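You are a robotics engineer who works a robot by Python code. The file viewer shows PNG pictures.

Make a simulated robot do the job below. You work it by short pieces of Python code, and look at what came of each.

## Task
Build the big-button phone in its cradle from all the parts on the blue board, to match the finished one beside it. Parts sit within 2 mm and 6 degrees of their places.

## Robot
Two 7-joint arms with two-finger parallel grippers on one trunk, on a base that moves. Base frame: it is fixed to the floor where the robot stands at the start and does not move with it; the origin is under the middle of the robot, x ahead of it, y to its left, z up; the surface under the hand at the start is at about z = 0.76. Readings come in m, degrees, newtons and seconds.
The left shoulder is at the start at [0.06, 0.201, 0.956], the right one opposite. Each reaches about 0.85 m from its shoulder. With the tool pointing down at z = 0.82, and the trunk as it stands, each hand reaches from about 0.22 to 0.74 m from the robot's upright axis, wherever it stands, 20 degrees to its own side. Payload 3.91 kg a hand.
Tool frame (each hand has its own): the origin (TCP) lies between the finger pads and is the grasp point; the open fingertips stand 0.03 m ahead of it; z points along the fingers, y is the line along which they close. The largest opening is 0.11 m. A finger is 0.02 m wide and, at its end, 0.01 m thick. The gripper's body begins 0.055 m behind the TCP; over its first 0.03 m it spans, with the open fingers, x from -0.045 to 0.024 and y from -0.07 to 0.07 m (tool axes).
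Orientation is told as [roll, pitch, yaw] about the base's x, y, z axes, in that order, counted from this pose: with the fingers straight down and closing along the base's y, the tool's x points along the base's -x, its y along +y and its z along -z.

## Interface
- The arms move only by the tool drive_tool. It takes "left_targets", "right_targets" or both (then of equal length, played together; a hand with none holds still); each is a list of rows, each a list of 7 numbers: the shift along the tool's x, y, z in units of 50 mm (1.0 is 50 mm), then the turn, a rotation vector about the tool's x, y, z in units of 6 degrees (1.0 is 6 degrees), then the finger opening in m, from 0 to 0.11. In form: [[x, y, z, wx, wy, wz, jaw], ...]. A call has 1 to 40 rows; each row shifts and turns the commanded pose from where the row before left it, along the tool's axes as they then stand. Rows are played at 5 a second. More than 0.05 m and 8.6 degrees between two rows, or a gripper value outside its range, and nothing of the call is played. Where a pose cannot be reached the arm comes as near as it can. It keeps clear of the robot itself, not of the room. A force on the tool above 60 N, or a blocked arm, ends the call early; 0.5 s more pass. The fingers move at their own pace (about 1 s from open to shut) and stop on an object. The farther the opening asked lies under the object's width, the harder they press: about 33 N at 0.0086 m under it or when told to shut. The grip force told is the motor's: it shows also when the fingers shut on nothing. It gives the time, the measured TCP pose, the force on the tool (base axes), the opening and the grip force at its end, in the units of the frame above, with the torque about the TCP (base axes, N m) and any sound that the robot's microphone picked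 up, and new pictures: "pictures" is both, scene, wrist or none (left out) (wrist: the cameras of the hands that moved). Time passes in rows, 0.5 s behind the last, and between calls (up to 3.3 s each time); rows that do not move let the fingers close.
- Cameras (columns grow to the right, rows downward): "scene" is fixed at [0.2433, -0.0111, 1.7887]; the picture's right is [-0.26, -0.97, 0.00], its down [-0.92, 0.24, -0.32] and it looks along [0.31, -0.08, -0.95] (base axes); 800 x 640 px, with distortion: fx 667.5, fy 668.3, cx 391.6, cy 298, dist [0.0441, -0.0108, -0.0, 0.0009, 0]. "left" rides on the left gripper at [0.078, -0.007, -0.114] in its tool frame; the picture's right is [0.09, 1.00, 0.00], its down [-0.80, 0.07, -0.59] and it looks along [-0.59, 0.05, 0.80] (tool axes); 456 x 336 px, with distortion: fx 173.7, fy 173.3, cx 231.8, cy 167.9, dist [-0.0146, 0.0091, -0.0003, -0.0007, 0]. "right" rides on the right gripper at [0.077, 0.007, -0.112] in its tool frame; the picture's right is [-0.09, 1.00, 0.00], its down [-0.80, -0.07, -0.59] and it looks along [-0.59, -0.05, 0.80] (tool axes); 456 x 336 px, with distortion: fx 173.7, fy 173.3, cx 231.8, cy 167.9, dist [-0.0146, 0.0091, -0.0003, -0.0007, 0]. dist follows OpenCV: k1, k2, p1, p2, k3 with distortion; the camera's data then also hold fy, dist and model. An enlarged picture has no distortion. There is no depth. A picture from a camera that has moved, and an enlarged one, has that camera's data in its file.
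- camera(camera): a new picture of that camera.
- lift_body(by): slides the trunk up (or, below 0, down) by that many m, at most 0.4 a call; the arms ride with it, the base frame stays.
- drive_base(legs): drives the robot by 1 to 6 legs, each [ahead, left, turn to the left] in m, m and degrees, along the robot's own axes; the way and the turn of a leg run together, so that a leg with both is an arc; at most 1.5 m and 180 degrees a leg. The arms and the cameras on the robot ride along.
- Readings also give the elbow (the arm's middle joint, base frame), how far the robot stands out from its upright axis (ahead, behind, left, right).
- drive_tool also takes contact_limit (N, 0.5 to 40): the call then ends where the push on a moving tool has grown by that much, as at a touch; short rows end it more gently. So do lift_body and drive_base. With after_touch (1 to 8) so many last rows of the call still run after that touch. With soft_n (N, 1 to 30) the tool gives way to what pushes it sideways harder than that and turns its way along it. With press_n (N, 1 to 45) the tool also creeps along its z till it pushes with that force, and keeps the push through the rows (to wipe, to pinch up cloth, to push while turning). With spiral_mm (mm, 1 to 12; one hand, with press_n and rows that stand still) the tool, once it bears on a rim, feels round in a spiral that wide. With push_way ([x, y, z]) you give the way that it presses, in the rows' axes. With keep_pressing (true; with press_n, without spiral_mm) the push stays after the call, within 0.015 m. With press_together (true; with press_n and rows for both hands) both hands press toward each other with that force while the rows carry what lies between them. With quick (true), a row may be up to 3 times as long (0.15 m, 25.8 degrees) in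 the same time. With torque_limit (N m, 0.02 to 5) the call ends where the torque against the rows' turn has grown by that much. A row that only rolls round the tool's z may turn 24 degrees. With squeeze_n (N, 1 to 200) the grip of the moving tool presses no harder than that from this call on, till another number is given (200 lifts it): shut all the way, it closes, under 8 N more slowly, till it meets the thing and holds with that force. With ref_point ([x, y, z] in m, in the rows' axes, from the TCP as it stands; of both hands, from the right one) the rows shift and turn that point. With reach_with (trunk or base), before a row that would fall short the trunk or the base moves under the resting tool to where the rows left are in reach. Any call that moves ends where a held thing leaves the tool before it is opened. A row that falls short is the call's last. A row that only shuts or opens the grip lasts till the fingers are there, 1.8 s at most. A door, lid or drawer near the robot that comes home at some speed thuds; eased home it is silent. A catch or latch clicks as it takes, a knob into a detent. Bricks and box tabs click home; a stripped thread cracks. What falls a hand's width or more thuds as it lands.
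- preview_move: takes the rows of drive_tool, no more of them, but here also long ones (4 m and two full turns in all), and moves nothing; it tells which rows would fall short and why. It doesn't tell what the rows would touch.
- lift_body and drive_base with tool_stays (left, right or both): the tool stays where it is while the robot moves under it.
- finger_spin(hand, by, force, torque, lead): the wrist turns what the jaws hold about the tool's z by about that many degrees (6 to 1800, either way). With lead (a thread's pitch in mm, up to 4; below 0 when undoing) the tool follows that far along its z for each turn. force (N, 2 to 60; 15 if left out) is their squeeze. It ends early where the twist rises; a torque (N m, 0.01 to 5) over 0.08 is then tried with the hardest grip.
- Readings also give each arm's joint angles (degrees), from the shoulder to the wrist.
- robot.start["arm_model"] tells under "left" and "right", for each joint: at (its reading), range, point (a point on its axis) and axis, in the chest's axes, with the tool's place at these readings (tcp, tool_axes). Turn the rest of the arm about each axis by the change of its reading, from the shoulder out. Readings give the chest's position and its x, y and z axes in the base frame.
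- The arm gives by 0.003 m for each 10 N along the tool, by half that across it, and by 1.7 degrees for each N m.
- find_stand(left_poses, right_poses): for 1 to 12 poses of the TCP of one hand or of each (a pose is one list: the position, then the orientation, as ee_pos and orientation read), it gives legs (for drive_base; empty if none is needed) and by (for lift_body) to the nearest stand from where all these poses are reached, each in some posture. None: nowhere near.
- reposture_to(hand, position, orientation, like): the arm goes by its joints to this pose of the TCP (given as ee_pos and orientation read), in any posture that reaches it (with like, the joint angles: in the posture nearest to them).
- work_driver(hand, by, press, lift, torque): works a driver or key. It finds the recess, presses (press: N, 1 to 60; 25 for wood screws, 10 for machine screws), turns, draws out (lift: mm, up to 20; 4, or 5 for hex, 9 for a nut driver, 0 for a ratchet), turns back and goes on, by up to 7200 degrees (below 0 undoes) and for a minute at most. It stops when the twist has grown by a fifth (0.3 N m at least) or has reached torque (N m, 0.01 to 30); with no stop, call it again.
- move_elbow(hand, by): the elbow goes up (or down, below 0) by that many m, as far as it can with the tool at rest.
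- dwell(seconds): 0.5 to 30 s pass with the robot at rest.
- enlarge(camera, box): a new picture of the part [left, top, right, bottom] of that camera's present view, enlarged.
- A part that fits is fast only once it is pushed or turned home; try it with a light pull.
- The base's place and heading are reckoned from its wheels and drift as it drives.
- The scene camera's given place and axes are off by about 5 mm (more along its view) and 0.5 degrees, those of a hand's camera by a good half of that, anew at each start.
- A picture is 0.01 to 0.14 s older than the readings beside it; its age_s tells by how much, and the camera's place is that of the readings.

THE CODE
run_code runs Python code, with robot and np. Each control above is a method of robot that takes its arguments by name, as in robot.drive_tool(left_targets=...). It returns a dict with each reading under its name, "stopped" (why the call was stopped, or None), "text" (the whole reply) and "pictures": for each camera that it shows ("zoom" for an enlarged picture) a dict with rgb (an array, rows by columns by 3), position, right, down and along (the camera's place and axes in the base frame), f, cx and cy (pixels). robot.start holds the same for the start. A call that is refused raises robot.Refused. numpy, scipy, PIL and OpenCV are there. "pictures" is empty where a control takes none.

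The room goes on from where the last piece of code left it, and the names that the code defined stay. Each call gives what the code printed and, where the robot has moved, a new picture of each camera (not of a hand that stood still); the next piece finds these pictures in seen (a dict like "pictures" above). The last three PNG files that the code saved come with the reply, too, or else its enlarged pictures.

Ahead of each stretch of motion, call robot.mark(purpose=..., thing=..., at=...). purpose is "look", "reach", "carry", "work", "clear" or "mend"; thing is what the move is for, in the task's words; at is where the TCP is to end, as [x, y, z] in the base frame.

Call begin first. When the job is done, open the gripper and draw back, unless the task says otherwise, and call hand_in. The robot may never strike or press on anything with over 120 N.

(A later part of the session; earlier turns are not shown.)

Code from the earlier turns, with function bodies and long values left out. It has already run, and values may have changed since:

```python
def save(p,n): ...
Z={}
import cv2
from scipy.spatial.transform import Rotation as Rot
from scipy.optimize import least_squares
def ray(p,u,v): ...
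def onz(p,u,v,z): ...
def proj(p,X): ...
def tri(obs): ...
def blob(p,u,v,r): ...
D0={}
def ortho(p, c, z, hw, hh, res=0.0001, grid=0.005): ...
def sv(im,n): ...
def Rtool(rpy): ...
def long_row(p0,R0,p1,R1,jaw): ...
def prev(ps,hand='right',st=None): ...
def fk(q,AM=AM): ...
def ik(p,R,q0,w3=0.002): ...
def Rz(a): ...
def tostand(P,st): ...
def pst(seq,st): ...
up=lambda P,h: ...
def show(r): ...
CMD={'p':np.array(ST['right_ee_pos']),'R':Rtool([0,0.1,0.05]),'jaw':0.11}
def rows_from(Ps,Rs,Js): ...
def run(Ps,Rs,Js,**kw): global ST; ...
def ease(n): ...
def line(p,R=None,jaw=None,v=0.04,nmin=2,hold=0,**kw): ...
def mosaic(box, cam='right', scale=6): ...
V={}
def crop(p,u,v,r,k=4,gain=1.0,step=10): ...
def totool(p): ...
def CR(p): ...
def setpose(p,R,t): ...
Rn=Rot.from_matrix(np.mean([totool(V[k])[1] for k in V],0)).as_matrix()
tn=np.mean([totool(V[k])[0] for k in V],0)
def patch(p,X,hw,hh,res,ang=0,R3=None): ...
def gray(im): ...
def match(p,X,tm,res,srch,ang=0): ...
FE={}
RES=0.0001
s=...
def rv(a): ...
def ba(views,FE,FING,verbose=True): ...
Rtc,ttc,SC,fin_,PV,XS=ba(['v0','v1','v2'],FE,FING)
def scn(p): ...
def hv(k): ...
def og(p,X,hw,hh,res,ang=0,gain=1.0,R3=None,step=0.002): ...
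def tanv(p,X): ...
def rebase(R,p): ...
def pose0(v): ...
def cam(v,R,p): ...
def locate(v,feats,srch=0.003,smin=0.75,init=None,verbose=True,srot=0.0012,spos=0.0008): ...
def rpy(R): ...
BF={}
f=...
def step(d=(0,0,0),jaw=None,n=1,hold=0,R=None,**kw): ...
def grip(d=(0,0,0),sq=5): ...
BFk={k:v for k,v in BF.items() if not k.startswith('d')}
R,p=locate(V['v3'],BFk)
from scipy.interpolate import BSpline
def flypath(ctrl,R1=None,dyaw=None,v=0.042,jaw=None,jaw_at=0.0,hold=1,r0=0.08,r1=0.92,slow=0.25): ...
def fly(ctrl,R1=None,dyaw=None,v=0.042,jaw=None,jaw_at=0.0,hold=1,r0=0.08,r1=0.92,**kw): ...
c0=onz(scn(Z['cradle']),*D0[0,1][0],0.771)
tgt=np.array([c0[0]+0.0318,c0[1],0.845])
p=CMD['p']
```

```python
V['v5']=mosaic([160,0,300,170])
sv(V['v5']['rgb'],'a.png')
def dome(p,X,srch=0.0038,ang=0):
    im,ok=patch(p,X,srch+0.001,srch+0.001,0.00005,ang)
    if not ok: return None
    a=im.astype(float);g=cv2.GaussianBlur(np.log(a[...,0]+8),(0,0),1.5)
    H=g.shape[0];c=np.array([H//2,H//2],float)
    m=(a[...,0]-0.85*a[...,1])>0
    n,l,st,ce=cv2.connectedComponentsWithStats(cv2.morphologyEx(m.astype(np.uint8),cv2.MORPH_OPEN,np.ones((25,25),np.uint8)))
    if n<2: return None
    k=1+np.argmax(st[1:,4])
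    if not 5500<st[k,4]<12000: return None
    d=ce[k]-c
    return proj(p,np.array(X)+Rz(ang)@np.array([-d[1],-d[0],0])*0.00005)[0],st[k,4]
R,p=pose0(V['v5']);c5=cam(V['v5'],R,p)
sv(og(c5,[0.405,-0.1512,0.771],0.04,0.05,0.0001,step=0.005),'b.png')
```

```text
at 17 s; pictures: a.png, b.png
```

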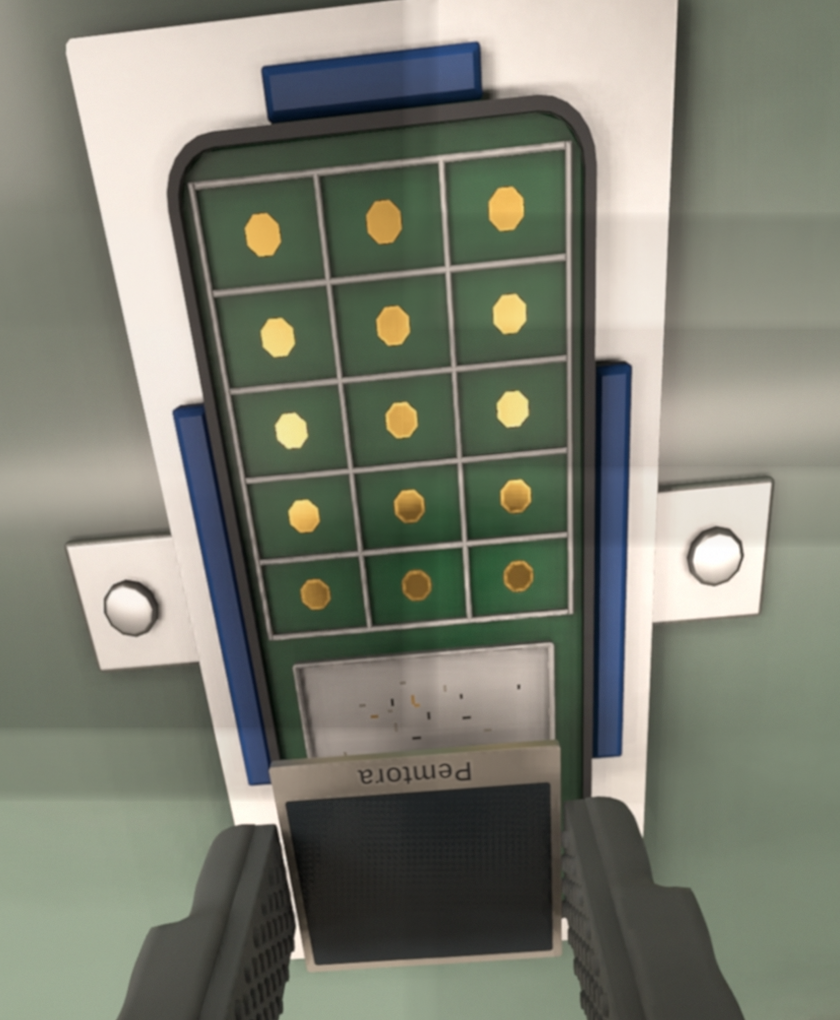

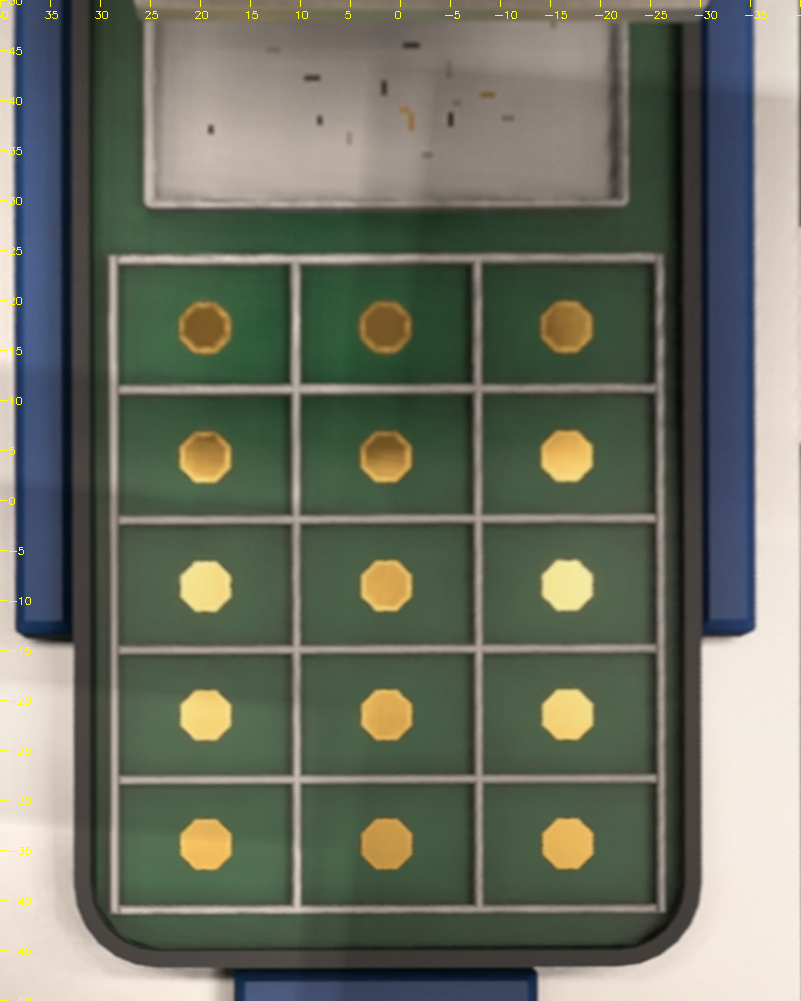

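```python
PX,PY=0.0125,0.0175
def cellL(i,j): return np.array([(2-i)*PX,(1-j)*PY,0.0])
dm={}
for i in range(5):
    for j in range(3):
        X=np.array([0.405-0.0084+(2-i)*0.01293,-0.1512+0.0016+(1-j)*0.0181,0.771])
        d=dome(c5,X);dm[i,j]=d[0]
Ls=np.array([cellL(*k) for k in dm]);U=np.array(list(dm.values()))
def f(x): return (proj(c5,(Ls*[1+x[6],1,1])@rv(x[:3]).T+x[3:6])-U).ravel()
s=least_squares(f,np.r_[0,0,0,0.396,-0.15,0.777,0],x_scale=1e-3);print(np.degrees(s.x[:3]),s.x[3:6]*1000,s.x[6],np.sqrt((s.fun**2).mean()))
Us=np.array([D0[k][0] for k in dm])
def f2(x): return (proj(scn(Z['cradle']),(Ls*[1+x[4],1,1])@Rz(x[0]).T+x[1:4])-Us).ravel()
s2=least_squares(f2,np.r_[0,0.396,-0.15,0.777,0],x_scale=1e-3);print(s2.x,np.sqrt((s2.fun**2).mean()))
PH=dict(p=s.x[3:6].copy(),R=Rz(np.degrees(s.x[2])))
sv(og(scn(Z['c1']),PH['p']*0+s2.x[1:4]+[0.06,0,0.0005],0.036,0.034,0.00006,ang=s2.x[0]),'a.png')
sv(og(c5,PH['p']+[0.03,0,0],0.038,0.02,0.00005),'b.png')
print(tanv(c5,PH['p']+[0.031,0,0]),tanv(c5,PH['p']+[0.04,-0.022,0]),tanv(scn(Z['c1']),s2.x[1:4]+[0.06,0,0]))
```

```text
Traceback (most recent call last):
  File "code27", line 8, in <module>
    d=dome(c5,X);dm[i,j]=d[0]
                         ~^^^
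TypeError: 'NoneType' object is not subscriptable
at 17 s; pictures: none, as the robot has not moved
```

```python
def dome(p,X,ang=0,rad=0.00255):
    X=np.array(X,float)
    th=np.linspace(0,2*np.pi,48,endpoint=False);rr=np.arange(0.0012,0.0040,0.00004)
    for it in range(3):
        P=X+np.stack([np.outer(np.cos(th),rr),np.outer(np.sin(th),rr),np.zeros((48,len(rr)))],-1)
        uv=proj(p,P.reshape(-1,3)).reshape(48,-1,2).astype(np.float32)
        if uv.min()<0 or uv[...,0].max()>p['rgb'].shape[1] or uv[...,1].max()>p['rgb'].shape[0]: return None
        g=cv2.remap(p['rgb'][...,0].astype(np.float32),uv[...,0],uv[...,1],cv2.INTER_CUBIC)
        g=cv2.GaussianBlur(g,(0,0),sigmaX=2.0,sigmaY=0.3);d=-np.gradient(g,axis=1)
        k=d.argmax(1);r_=rr[k]
        A=np.c_[np.cos(th),np.sin(th),np.ones(48)];w=np.ones(48)
        for _ in range(4):
            c=np.linalg.lstsq(A*w[:,None],r_*w,rcond=None)[0];e=A@c-r_;w=1/np.sqrt(1+(e/0.00015)**2)
        X[:2]+=c[:2]
    if np.median(np.abs(e))>0.00012 or abs(c[2]-rad)>0.0004: return None
    return proj(p,X)[0],c[2]
dm={}
for i in range(5):
    for j in range(3):
        X=np.array([0.405-0.0084+(2-i)*0.01293,-0.1512+0.0016+(1-j)*0.0181,0.771])
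        d=dome(c5,X)
        if d: dm[i,j]=d[0]
print(len(dm),d)
Ls=np.array([cellL(*k) for k in dm]);U=np.array(list(dm.values()))
def f(x): return (proj(c5,(Ls*[1+x[6],1,1])@rv(x[:3]).T+x[3:6])-U).ravel()
s=least_squares(f,np.r_[0,0,0,0.396,-0.15,0.777,0],x_scale=1e-3);print(np.degrees(s.x[:3]),s.x[3:6]*1000,s.x[6],np.sqrt((s.fun**2).mean()))
Us=np.array([D0[k][0] for k in dm])
def f2(x): return (proj(scn(Z['cradle']),(Ls*[1+x[4],1,1])@Rz(x[0]).T+x[1:4])-Us).ravel()
s2=least_squares(f2,np.r_[0,0.396,-0.15,0.777,0],x_scale=1e-3);print(s2.x,np.sqrt((s2.fun**2).mean()))
PH=dict(p=s.x[3:6].copy(),R=Rz(np.degrees(s.x[2])))
sv(og(scn(Z['c1']),PH['p']*0+s2.x[1:4]+[0.06,0,0.0005],0.036,0.034,0.00006,ang=s2.x[0]),'a.png')
sv(og(c5,PH['p']+[0.03,0,0],0.038,0.02,0.00005),'b.png')
print(tanv(c5,PH['p']+[0.031,0,0]),tanv(c5,PH['p']+[0.04,-0.022,0]),tanv(scn(Z['c1']),s2.x[1:4]+[0.06,0,0]))
```

```text
15 (array([262.4822, 234.5707]), np.float64(0.002593035835978323))
[-0.2166  0.0063  0.1179] [ 395.6867 -149.5652  777.2033] 4.029857791504311e-05 0.06753085563657543
[ 0.1315  0.3962 -0.1505  0.7758 -0.0007] 0.06392427693918036
[ 0.2927 -0.0359] [ 0.3409 -0.1537] [ 0.2081 -0.1386]
at 17 s; pictures: a.png, b.png
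```

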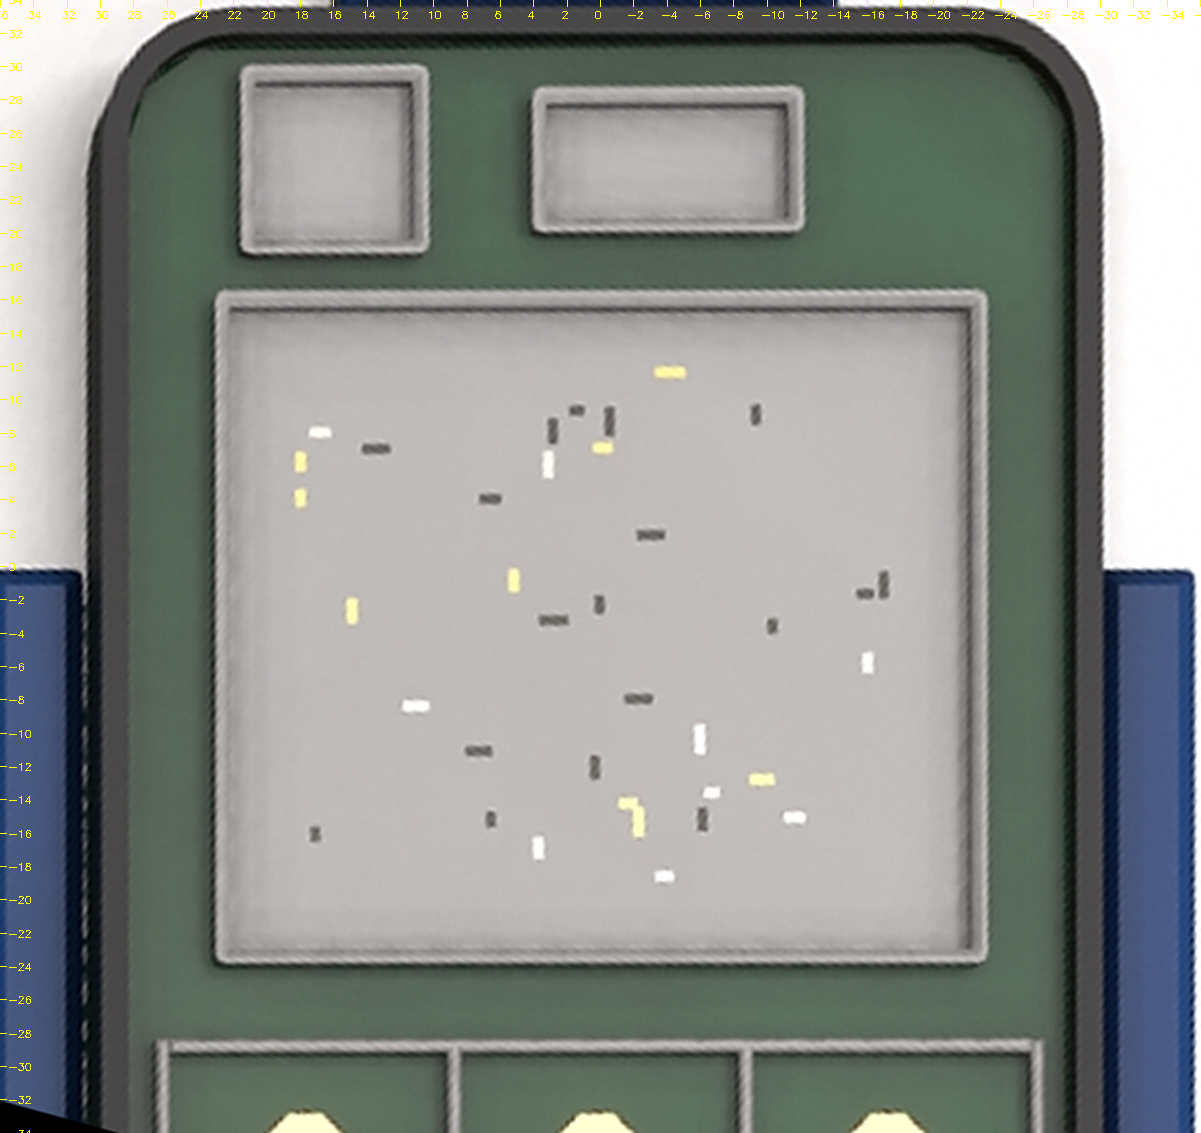

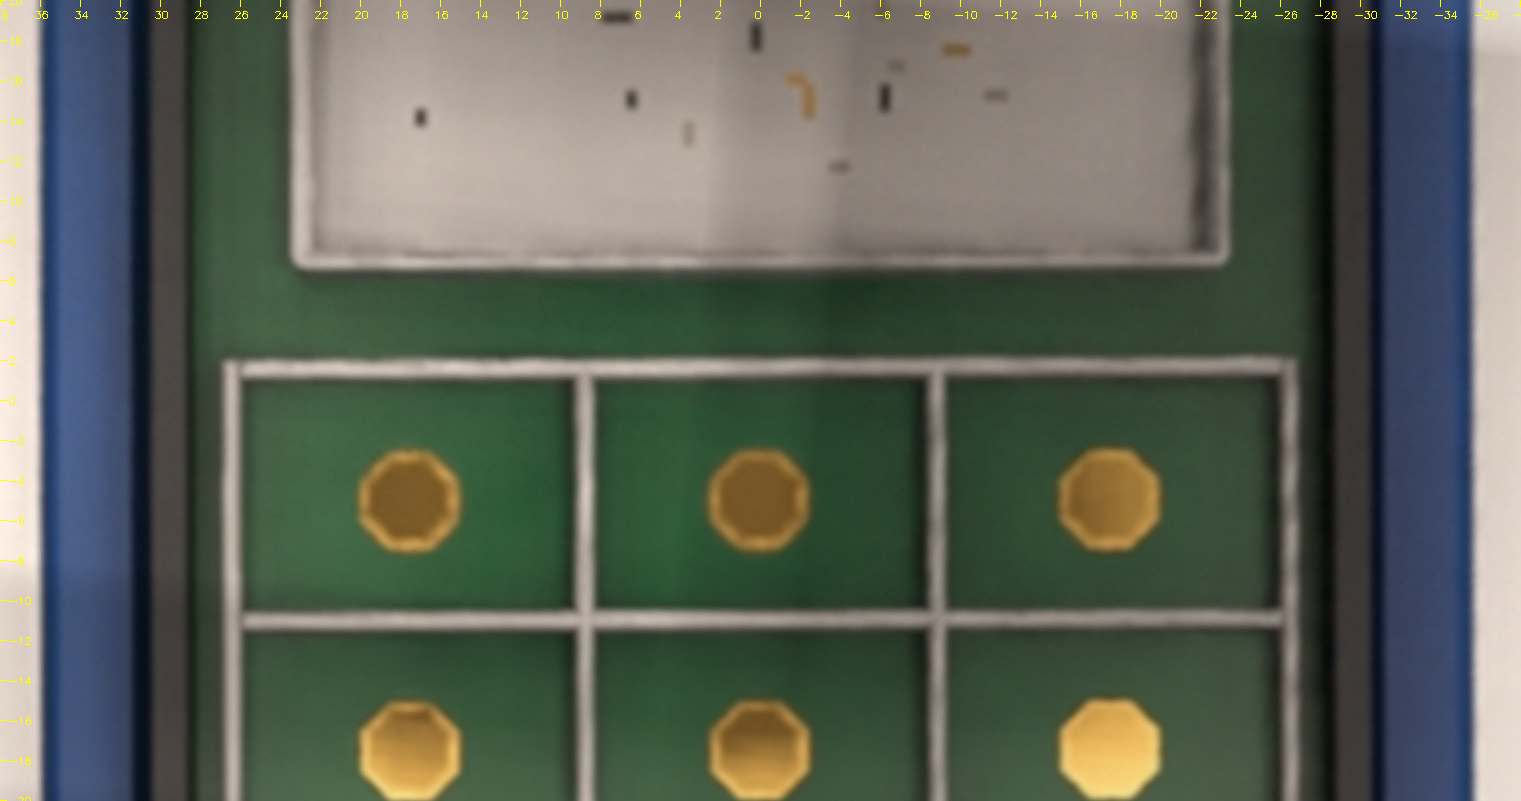

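```python
def edges(c,Ro,po,segs,srch=0.0007,n=9,chan=None):
    # segs: (A,B,pol) in the object's frame; normal = z x (B-A); pol=+1 brighter along the normal, -1 darker, 0 either, 2 bright ridge
    out=[];g=c['rgb'].astype(np.float32);g=g.mean(2) if chan is None else g@np.array(chan,np.float32);H,W=g.shape
    for si,(A,B,pol) in enumerate(segs):
        A=np.array(A,float);B=np.array(B,float);t=(B-A)/np.linalg.norm(B-A);N=np.cross([0,0,1],t);L=np.linalg.norm(B-A)
        m=max(1,min(n,int(L/0.0015)));ds=np.arange(-srch-0.0006,srch+0.00061,0.00003)
        for a in (np.arange(m)+.5)/m:
            P0=A+(B-A)*a;al=np.linspace(-.5,.5,7)*L/m
            P=P0+al[:,None,None]*t+ds[None,:,None]*N
            uv=proj(c,P.reshape(-1,3)@Ro.T+po).reshape(7,-1,2).astype(np.float32)
            if uv.min()<1 or uv[...,0].max()>W-2 or uv[...,1].max()>H-2: continue
            pr=cv2.remap(g,uv[...,0],uv[...,1],cv2.INTER_CUBIC).mean(0)
            from scipy.ndimage import gaussian_filter1d as gf
            d=-gf(pr,7,order=2)*12 if pol==2 else gf(pr,3,order=1)
            d=np.abs(d) if pol==0 else (d if pol==2 else d*pol)
            ok=np.abs(ds)<=srch;k=np.argmax(np.where(ok,d,-1e9))
            if not(ok[k-1] and ok[k+1]) or d[k]<0.35: continue
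            o=ds[k]+0.00003*0.5*(d[k-1]-d[k+1])/(d[k-1]-2*d[k]+d[k+1])
            out.append((si,P0,t,proj(c,(P0+o*N)@Ro.T+po)[0],o,d[k]))
    return out
def eres(c,Ro,po,E):
    P=np.array([e[1] for e in E]);T=np.array([e[2] for e in E]);U=np.array([e[3] for e in E])
    a=proj(c,P@Ro.T+po);b=proj(c,(P+T*0.001)@Ro.T+po)-a;b/=np.linalg.norm(b,axis=1)[:,None]
    return (U-a)[:,0]*b[:,1]-(U-a)[:,1]*b[:,0]
def fitobj(c,Ro,po,segs,sig=(1e-6,1e-6,1,1,1,1e-6),srch=(0.0012,0.0005,0.0004),chan=None,verbose=True):
    x=np.zeros(6);sig=np.array(sig)
    for sr in srch:
        E=edges(c,rv(x[:3])@Ro,po+x[3:],segs,sr,chan=chan)
        s=least_squares(lambda x:np.r_[eres(c,rv(x[:3])@Ro,po+x[3:],E)/0.3,x/sig],x,x_scale=1e-3,loss='cauchy');x=s.x
    e=s.fun[:-6]*0.3
    if verbose: print('fit n',len(E),'med px %.2f'%np.median(np.abs(e)),'drot',np.degrees(x[:3]).round(2),'dp',(x[3:]*1000).round(2),'seg mm',[round(float(np.median([q[4] for q in E if q[0]==i]))*1000,2) if any(q[0]==i for q in E) else None for i in range(min(8,len(segs)))])
    return rv(x[:3])@Ro,po+x[3:]
def rect(x0,x1,y0,y1,z,pol,cut=0.001):
    # normal points inward; pol=+1 if the inside is brighter
    return [((x0+cut,y0,z),(x1-cut,y0,z),pol),((x1,y0+cut,z),(x1,y1-cut,z),pol),((x1-cut,y1,z),(x0+cut,y1,z),pol),((x0,y1-cut,z),(x0,y0+cut,z),pol)]
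cs=scn(Z['disp'])
Ro,po=fitobj(cs,np.eye(3),np.array([0.7551,-0.2533,0.7748]),rect(-0.019,0.019,-0.022,0.022,0,1),sig=(1e-6,1e-6,1,1,1,1e-3))
E=edges(cs,Ro,po,rect(-0.013,0.0177,-0.0204,0.0204,0,-1));print([np.median([e[4] for e in E if e[0]==i])*1000 for i in range(4)],po)
```

```text
fit n 36 med px 0.18 drot [ 0.   -0.    0.05] dp [ 1.57 -0.79 -3.24] seg mm [0.02, -0.03, 0.02, -0.03]
[np.float64(-0.09539414466198329), np.float64(-0.05143928238888866), np.float64(-0.06887565229527935), np.float64(-0.2656945823921678)] [ 0.7567 -0.2541  0.7716]
at 17 s; pictures: none, as the robot has not moved
```

```python
DSEG=rect(-0.01327,0.01775,-0.02048,0.02048,0,-1)
DOUT=rect(-0.019,0.019,-0.022,0.022,0,1)
def tcam(v): return setpose(v,Rtc,ttc)
FL=np.diag([-1,1,-1.])
for k in ['v2','v3','v4']:
    R,p=V[k]['T'];c=cam(V[k],R,p)
    Ro,po=fitobj(c,np.eye(3),np.array([0.7551,-0.2533,0.7748]),DSEG+DOUT[1:2],sig=(1e-4,1e-4,1,1,1,1))
    print(k,po*1000,'in tool',R.T@(po-p)*1000,Rot.from_matrix(FL@R.T@Ro).as_euler('xyz',degrees=True))
Rh,ph=R.T@Ro,R.T@(po-p)
for k in ['v4','v5']:
    a,b=fitobj(tcam(V[k]),Rh,ph,DSEG,sig=(1,1,1,1,1,1),srch=(0.0025,0.0008,0.0004,0.0004));print(k,b*1000,Rot.from_matrix(FL@a).as_euler('xyz',degrees=True))
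sv(np.hstack([og(tcam(V[k]),ph,0.03,0.025,0.00008,R3=Rh,gain=1.5) for k in ['v4','v5']]),'a.png')
```

```text
fit n 45 med px 0.05 drot [-0.   -0.    0.05] dp [ 0.49 -0.08 -1.07] seg mm [-0.0, 0.12, 0.0, 0.0, -0.06]
v2 [ 755.5893 -253.3789  773.7347] in tool [-3.353  -0.3538 63.99  ] [-0.1392 -0.2436  0.0139]
fit n 45 med px 0.07 drot [ 0.   -0.    0.06] dp [ 0.58 -0.04 -0.95] seg mm [-0.0, 0.1, 0.01, -0.0, -0.06]
v3 [ 755.678  -253.3448  773.8478] in tool [ 0.5612  0.224  29.3718] [-0.1081  0.1995 -0.0202]
fit n 45 med px 0.10 drot [ 0.   0.  -0.1] dp [ 0.76  0.67 -0.69] seg mm [-0.01, 0.13, -0.01, 0.01, -0.04]
v4 [ 755.8648 -252.6288  774.1095] in tool [ 0.4955 -0.0336 28.5717] [ 0.136   0.2095 -0.1703]
fit n 36 med px 0.03 drot [-0.32  0.5  -0.09] dp [ 0.1  -0.01 -0.1 ] seg mm [0.0, -0.0, 0.0, 0.0]
v4 [ 0.5921 -0.0485 28.469 ] [ 0.4598  0.7136 -0.0743]
fit n 36 med px 0.07 drot [-0.59  0.47 -0.12] dp [ 0.1  -0.03 -0.01] seg mm [0.0, 0.0, 0.0, 0.01]
v5 [ 0.5916 -0.0588 28.5629] [ 0.7259  0.6804 -0.0493]
at 17 s; pictures: a.png
```

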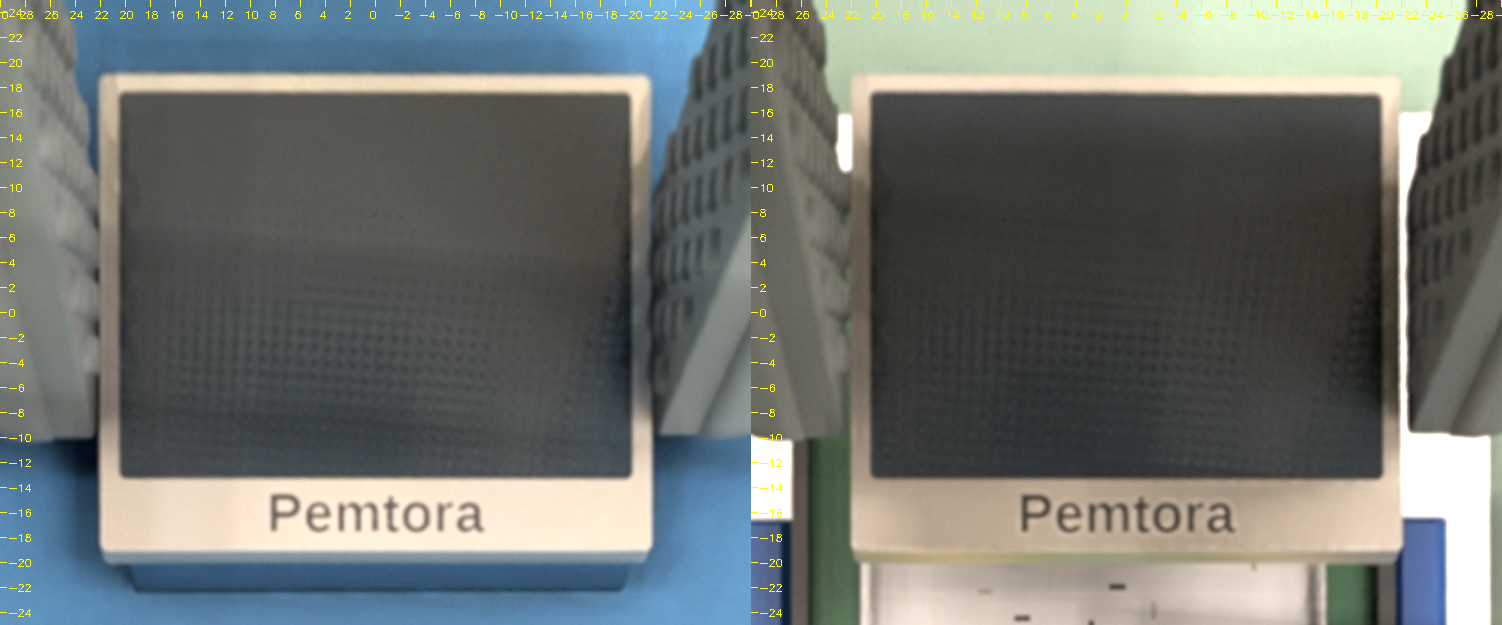

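```python
PH=dict(p=np.array([0.39569,-0.14957,0.7772]),R=Rz(0.12))
def W(L): return PH['p']+np.array(L)@PH['R'].T
filled={}
def locph(v,srot=0.002,spos=0.001,verbose=True,skip=(),extra=None,init=None):
    R0,p0=pose0(v);R,p=(R0,p0) if init is None else init
    for it in range(2):
        c=cam(v,R,p);X=[];U=[];nm=[]
        for i in range(5):
            for j in range(3):
                if (i,j) in filled or (i,j) in skip: continue
                d=dome(c,W(cellL(i,j)))
                if d: X.append(W(cellL(i,j)));U.append(d[0]);nm.append((i,j))
        for n,f in (extra or {}).items():
            uv=proj(c,f['X'])[0]
            if not(20<uv[0]<v['rgb'].shape[1]-20 and 20<uv[1]<v['rgb'].shape[0]-20): continue
            uv,s,Y=match(c,f['X'],f['tm'],RES,0.0025 if it==0 else 0.0007,f['ang'])
            if 0.8<s<0.9999: X.append(f['X']);U.append(uv);nm.append(n)
        X=np.array(X);U=np.array(U)
        def res(x): return np.r_[((proj(cam(v,rv(x[:3])@R0,p0+x[3:]),X)-U)/0.25).ravel(),x[:3]/srot,x[3:]/spos]
        s=least_squares(res,np.r_[Rot.from_matrix(R@R0.T).as_rotvec(),p-p0],x_scale=1e-3,loss='soft_l1')
        R,p=rv(s.x[:3])@R0,p0+s.x[3:]
    e=s.fun[:-6].reshape(-1,2)*0.25
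    if verbose: print('locph n',len(X),'rms %.2f'%np.sqrt((e**2).mean()),'p',(p*1000).round(2),'rpy',rpy(R).round(2),'vs readings',(s.x[3:]*1000).round(2),np.degrees(s.x[:3]).round(2),'vs cmd',((p-v['cmdp'])*1000).round(2),(rpy(R)-rpy(v['cmdR'])).round(2),'bad',[(n,ee.round(1).tolist()) for n,ee in zip(nm,e) if np.abs(ee).max()>0.8])
    v['T']=(R,p);return R,p
R,p=locph(V['v5'])
c=cam(V['v5'],R,p)
def gridsegs(h):
    S=[]
    for i in range(6):
        for j in range(3): S.append((((2.5-i)*PX,(1-j)*PY-0.007,h),((2.5-i)*PX,(1-j)*PY+0.007,h),2))
    for j in range(4):
        for i in range(5): S.append((((2-i)*PX-0.005,(1.5-j)*PY,h),((2-i)*PX+0.005,(1.5-j)*PY,h),2))
    return S
a,b=fitobj(c,PH['R'],PH['p'],gridsegs(0.0014),sig=(1e-6,1e-6,1e-6,1,1,1))
HELD=dict(R=Rh.copy(),p=np.array([0.0005,-0.00004,0.0284]))
def where(R,p):
    # held part's top centre in the phone's frame (mm) and its rpy
    return PH['R'].T@(p+R@HELD['p']-PH['p'])*1000,Rot.from_matrix(PH['R'].T@R@HELD['R']).as_euler('xyz',degrees=True)
print(where(R,p))
def corr(R,p,L,yaw=0,rot=True):
    # shift the commanded pose by what the held part still lacks
    Rw=PH['R']@Rz(yaw)@HELD['R'].T if rot else R
    pw=W(L)-Rw@HELD['p']
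    return CMD['p']+(pw-p),Rw@R.T@CMD['R']
q,Q=corr(R,p,[0.05625,0,0.0024+0.005])
line(q,Q,v=0.012,hold=1)
V['v6']=mosaic([160,0,300,170])
R,p=locph(V['v6']);print(where(R,p))
sv(V['v6']['rgb'],'a.png')
```

```text
locph n 15 rms 0.08 p [ 454.67 -150.79  844.24] rpy [-0.16 -0.21  0.06] vs readings [ 0.   -0.05 -0.02] [ 0.03 -0.   -0.01] vs cmd [ 0.88  0.37 -0.76] [-0.16 -0.21  0.06] bad []
fit n 282 med px 0.15 drot [-0.  0.  0.] dp [-0.02 -0.06  0.07] seg mm [0.03, -0.01, -0.05, 0.04, 0.01, -0.01, 0.07, 0.01]
(array([58.5882, -1.4571, 38.6424]), array([-0.0201, -0.0058, -0.2303]))
t 18.1 stop None cmd [ 0.4515 -0.1497  0.8138] meas-cmd mm [ 0.6 -0.3 -0.9] ori [-0.1, -0.2, 0.0] F [0.3, -0.6, 0.1] w 0.044 3.5 q [57.8, 29.9, -14.4, 132.5, -22.0, -0.8, -47.1] trunk 1.1032
["right joints allow a turn about the tool's z of: [330.0, -190.0]"]
locph n 15 rms 0.09 p [ 452.45 -148.99  813.06] rpy [-0.08 -0.16  0.03] vs readings [ 0.23  1.13 -0.52] [0.01 0.01 0.  ] vs cmd [ 0.99  0.72 -0.7 ] [-0.1  -0.16 -0.2 ] bad []
(array([56.3381,  0.3841,  7.4545]), array([ 0.0599,  0.0531, -0.2606]))
at 18 s; pictures: scene, right, a.png
```

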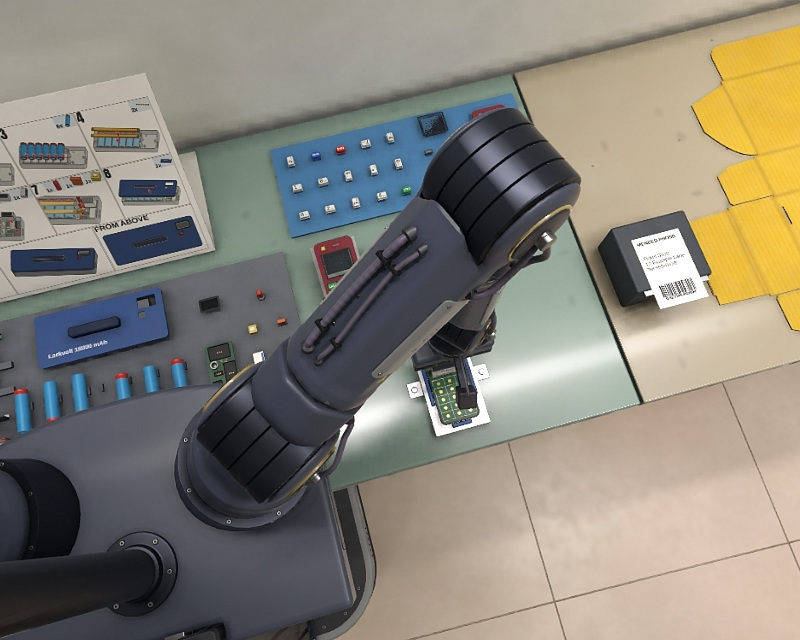

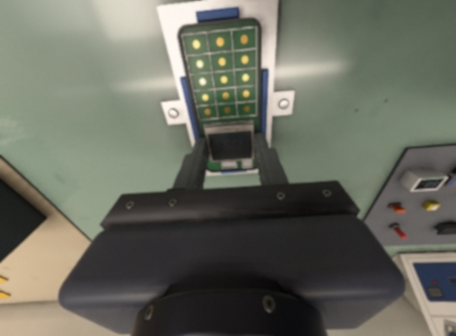

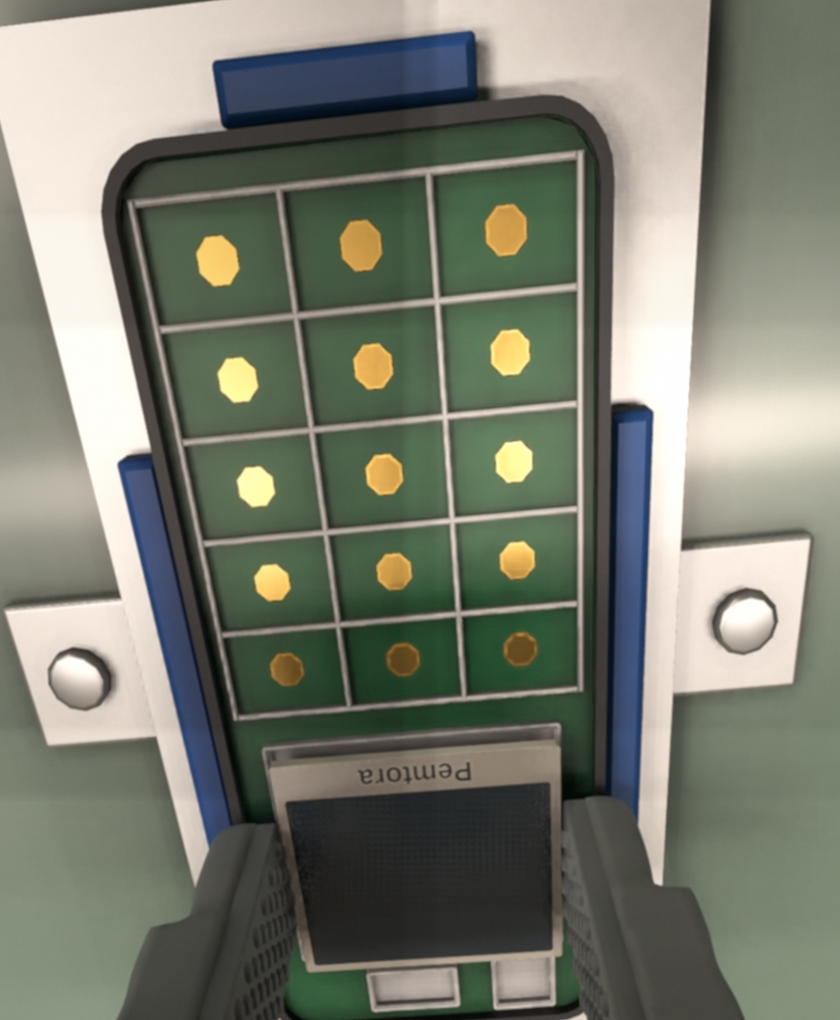

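```python
q,Q=corr(R,p,[0.05625,0,0.0024+0.0026])
step(q-CMD['p'],R=Q,n=2,hold=1)
V['v7']=mosaic([160,20,300,170])
R,p=locph(V['v7']);print(where(R,p))
c=cam(V['v7'],R,p)
sv(og(c,W([0.058,0,0.0014]),0.04,0.036,0.00007,ang=0.12,gain=1.4),'a.png')
```

```text
t 18.8 stop None cmd [ 0.4513 -0.1501  0.8113] meas-cmd mm [ 0.6 -0.   1. ] ori [-0.1, -0.1, 0.6] F [-0.1, 0.6, 0.3] w 0.044 3.0 q [57.9, 30.3, -14.4, 132.3, -22.3, -0.9, -47.4] trunk 1.1032
["right joints allow a turn about the tool's z of: [330.0, -190.0]"]
locph n 15 rms 0.12 p [ 452.42 -149.57  811.14] rpy [-0.03 -0.02  0.55] vs readings [ 0.37  0.03 -0.71] [ 0.01  0.04 -0.09] vs cmd [ 1.08  0.49 -0.16] [0.01 0.03 0.06] bad []
(array([56.2424, -0.1798,  5.5438]), array([0.1045, 0.1894, 0.2567]))
at 19 s; pictures: scene, a.png
```

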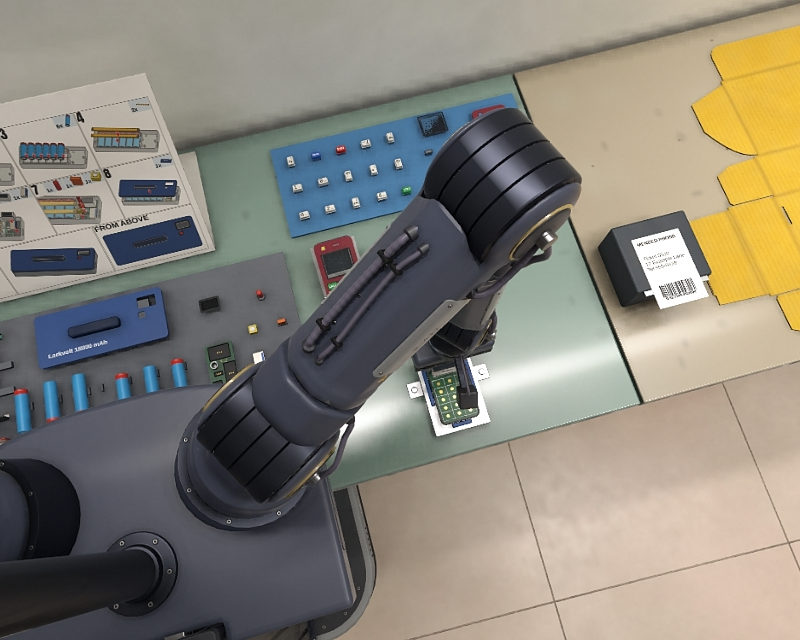

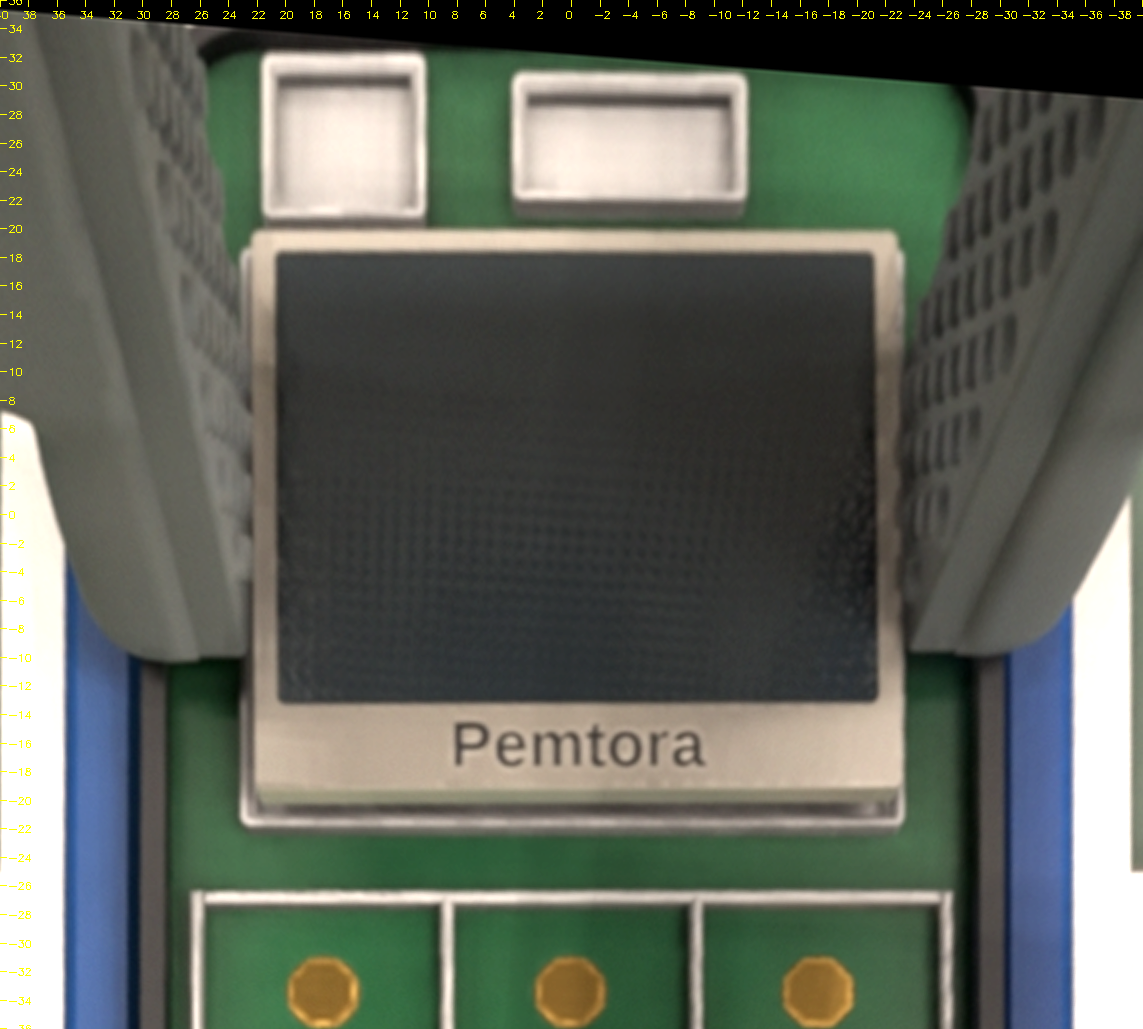

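```python
step([0,0.0001,-0.0042],R=Rz(-0.12)@CMD['R'],n=5,contact_limit=2.5)
V['v8']=mosaic([160,20,300,175])
R,p=locph(V['v8']);print(where(R,p),'tips over board mm',(p[2]-0.03-PH['p'][2])*1000)
c=cam(V['v8'],R,p)
a,b=fitobj(tcam(V['v8']),Rh,ph,DSEG,sig=(1,1,1,1,1,1),srch=(0.0025,0.0008,0.0004,0.0004));print(b*1000,Rot.from_matrix(FL@a).as_euler('xyz',degrees=True))
sv(og(c,W([0.058,0,0.0014]),0.04,0.036,0.00007,ang=0.12,gain=1.4),'a.png')
```

```text
t 20.1 stop stopped in row 4 (right hand): the force on the tool changed by as much as was asked; the commanded pose now lies on the row's line, as far along as the tool got cmd [ 0.4532 -0.1491  0.8107] meas-cmd mm [0. 0. 0.] ori [-0.1, -0.1, 0.6] F [-0.9, 0.4, 0.0] w 0.044 3.4 q [57.7, 30.6, -14.6, 132.3, -22.2, -1.1, -47.3] trunk 1.1032
["right joints allow a turn about the tool's z of: [330.0, -190.0]", "stopped in row 4 (right hand): the force on the tool changed by as much as was asked; the commanded pose now lies on the row's line, as far along as the tool got"]
locph n 15 rms 0.12 p [ 452.87 -149.07  810.11] rpy [ 0.   -0.1   0.53] vs readings [-0.14 -0.11 -0.11] [ 0.06 -0.02 -0.04] vs cmd [-0.33  0.03 -0.59] [ 0.1   0.   -0.07] bad []
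(array([56.7316,  0.3371,  4.5105]), array([0.1407, 0.1142, 0.2405])) tips over board mm 2.911258523551563
fit n 36 med px 0.03 drot [-0.43  0.58 -0.15] dp [ 0.14 -0.02 -0.1 ] seg mm [-0.0, 0.0, -0.0, 0.0]
[ 0.6342 -0.0503 28.4761] [ 0.5645  0.7948 -0.0159]
at 20 s; pictures: scene, a.png
```

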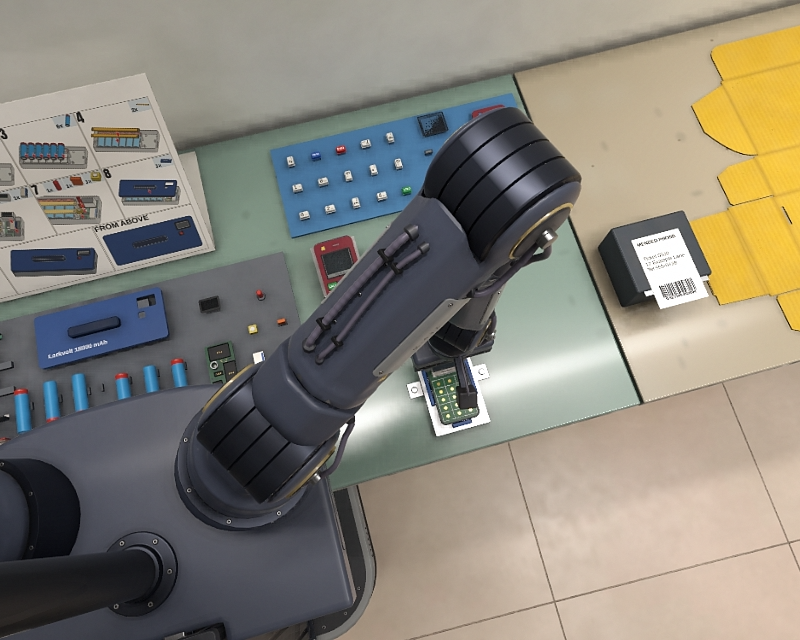

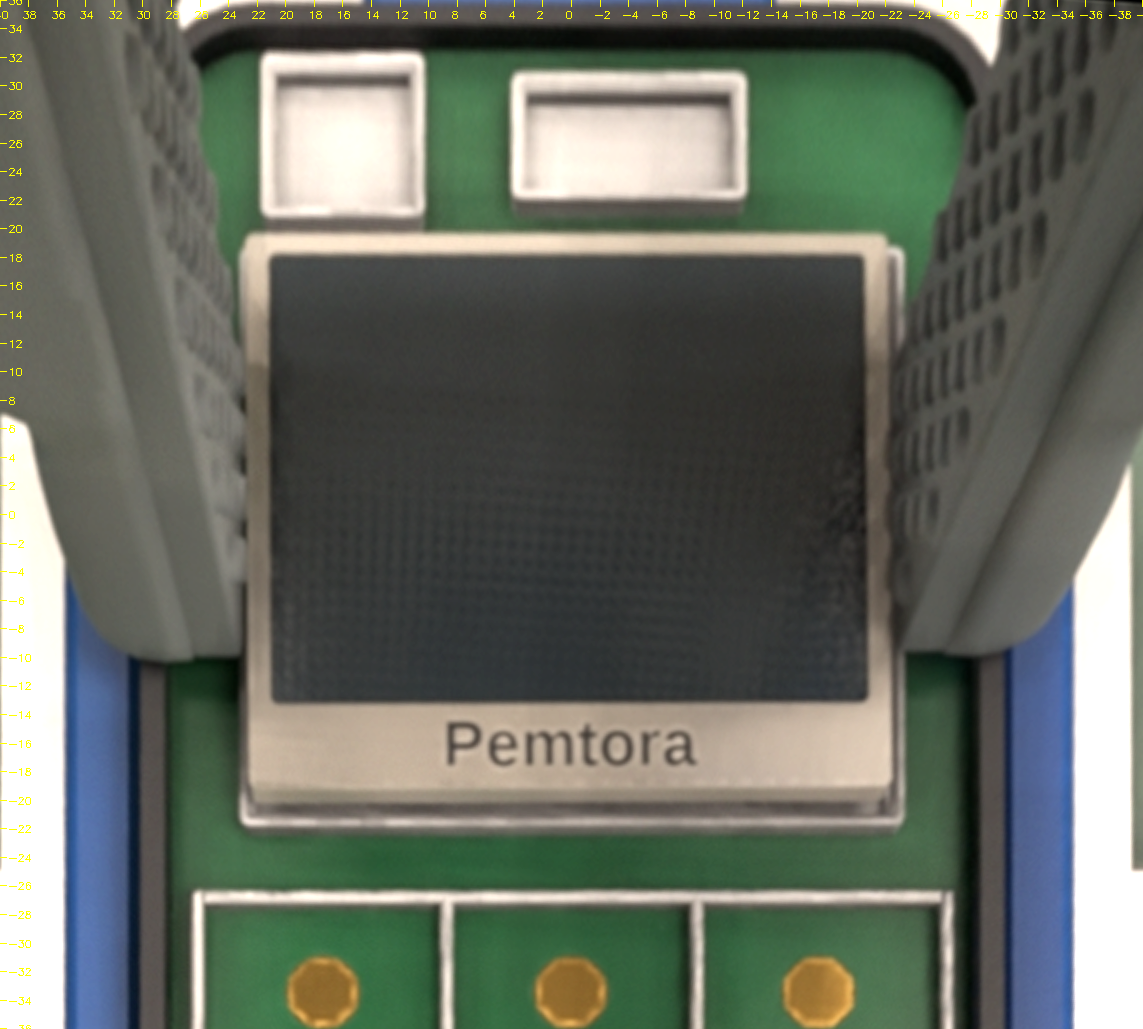

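```python
# scene camera pose in the phone's map, from the dots
def f3(x): return np.r_[((proj(setpose(Z['cradle'],rv(x[:3])@SC[0],SC[1]+x[3:]),W(Ls))-Us)/0.1).ravel(),x[:3]/0.002,x[3:]/0.003]
s=least_squares(f3,np.zeros(6),x_scale=1e-3);SCP=(rv(s.x[:3])@SC[0],SC[1]+s.x[3:]);print(s.x)
def scp(p): return setpose(p,*SCP)
V['v8b']=mosaic([180,150,280,185])
c8=cam(V['v8b'],*V['v8']['T']);c6=cam(V['v6'],*V['v6']['T']);c5=cam(V['v5'],*V['v5']['T'])
L=[0.090,0,0.0014]
a=np.vstack([og(cc,W(L),0.034,0.012,0.00005,ang=0.12,gain=g) for cc,g in [(scp(Z['c1']),1.2),(c8,1.8)]]);sv(a,'a.png')
print([tanv(cc,W([0.093,0,0.002])) for cc in (scp(Z['c1']),c8)])
L=[-0.005,-0.032,0.0014]
a=np.hstack([og(cc,W(L),0.01,0.012,0.00004,ang=0.12,gain=g) for cc,g in [(scp(Z['cradle']),1.),(c5,1.2),(c6,1.2)]])
L=[-0.005,0.032,0.0014]
b=np.hstack([og(cc,W(L),0.01,0.012,0.00004,ang=0.12,gain=g) for cc,g in [(scp(Z['cradle']),1.),(c5,1.2),(c6,1.2)]])
sv(np.vstack([a,b]),'b.png')
print([tanv(cc,W([-0.005,y,0.002])) for y in(-0.032,0.032) for cc in (scp(Z['cradle']),c5,c6)])
```

```text
[-0.0002 -0.0012 -0.0001 -0.0018  0.0013  0.0015]
[array([ 0.2428, -0.1389]), array([ 0.7844, -0.0471])]
[array([ 0.1448, -0.1711]), array([ 0.1015, -0.209 ]), array([ 0.1357, -0.2622]), array([ 0.1447, -0.1071]), array([0.1008, 0.1374]), array([0.1348, 0.1543])]
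at 20 s; pictures: a.png, b.png
```

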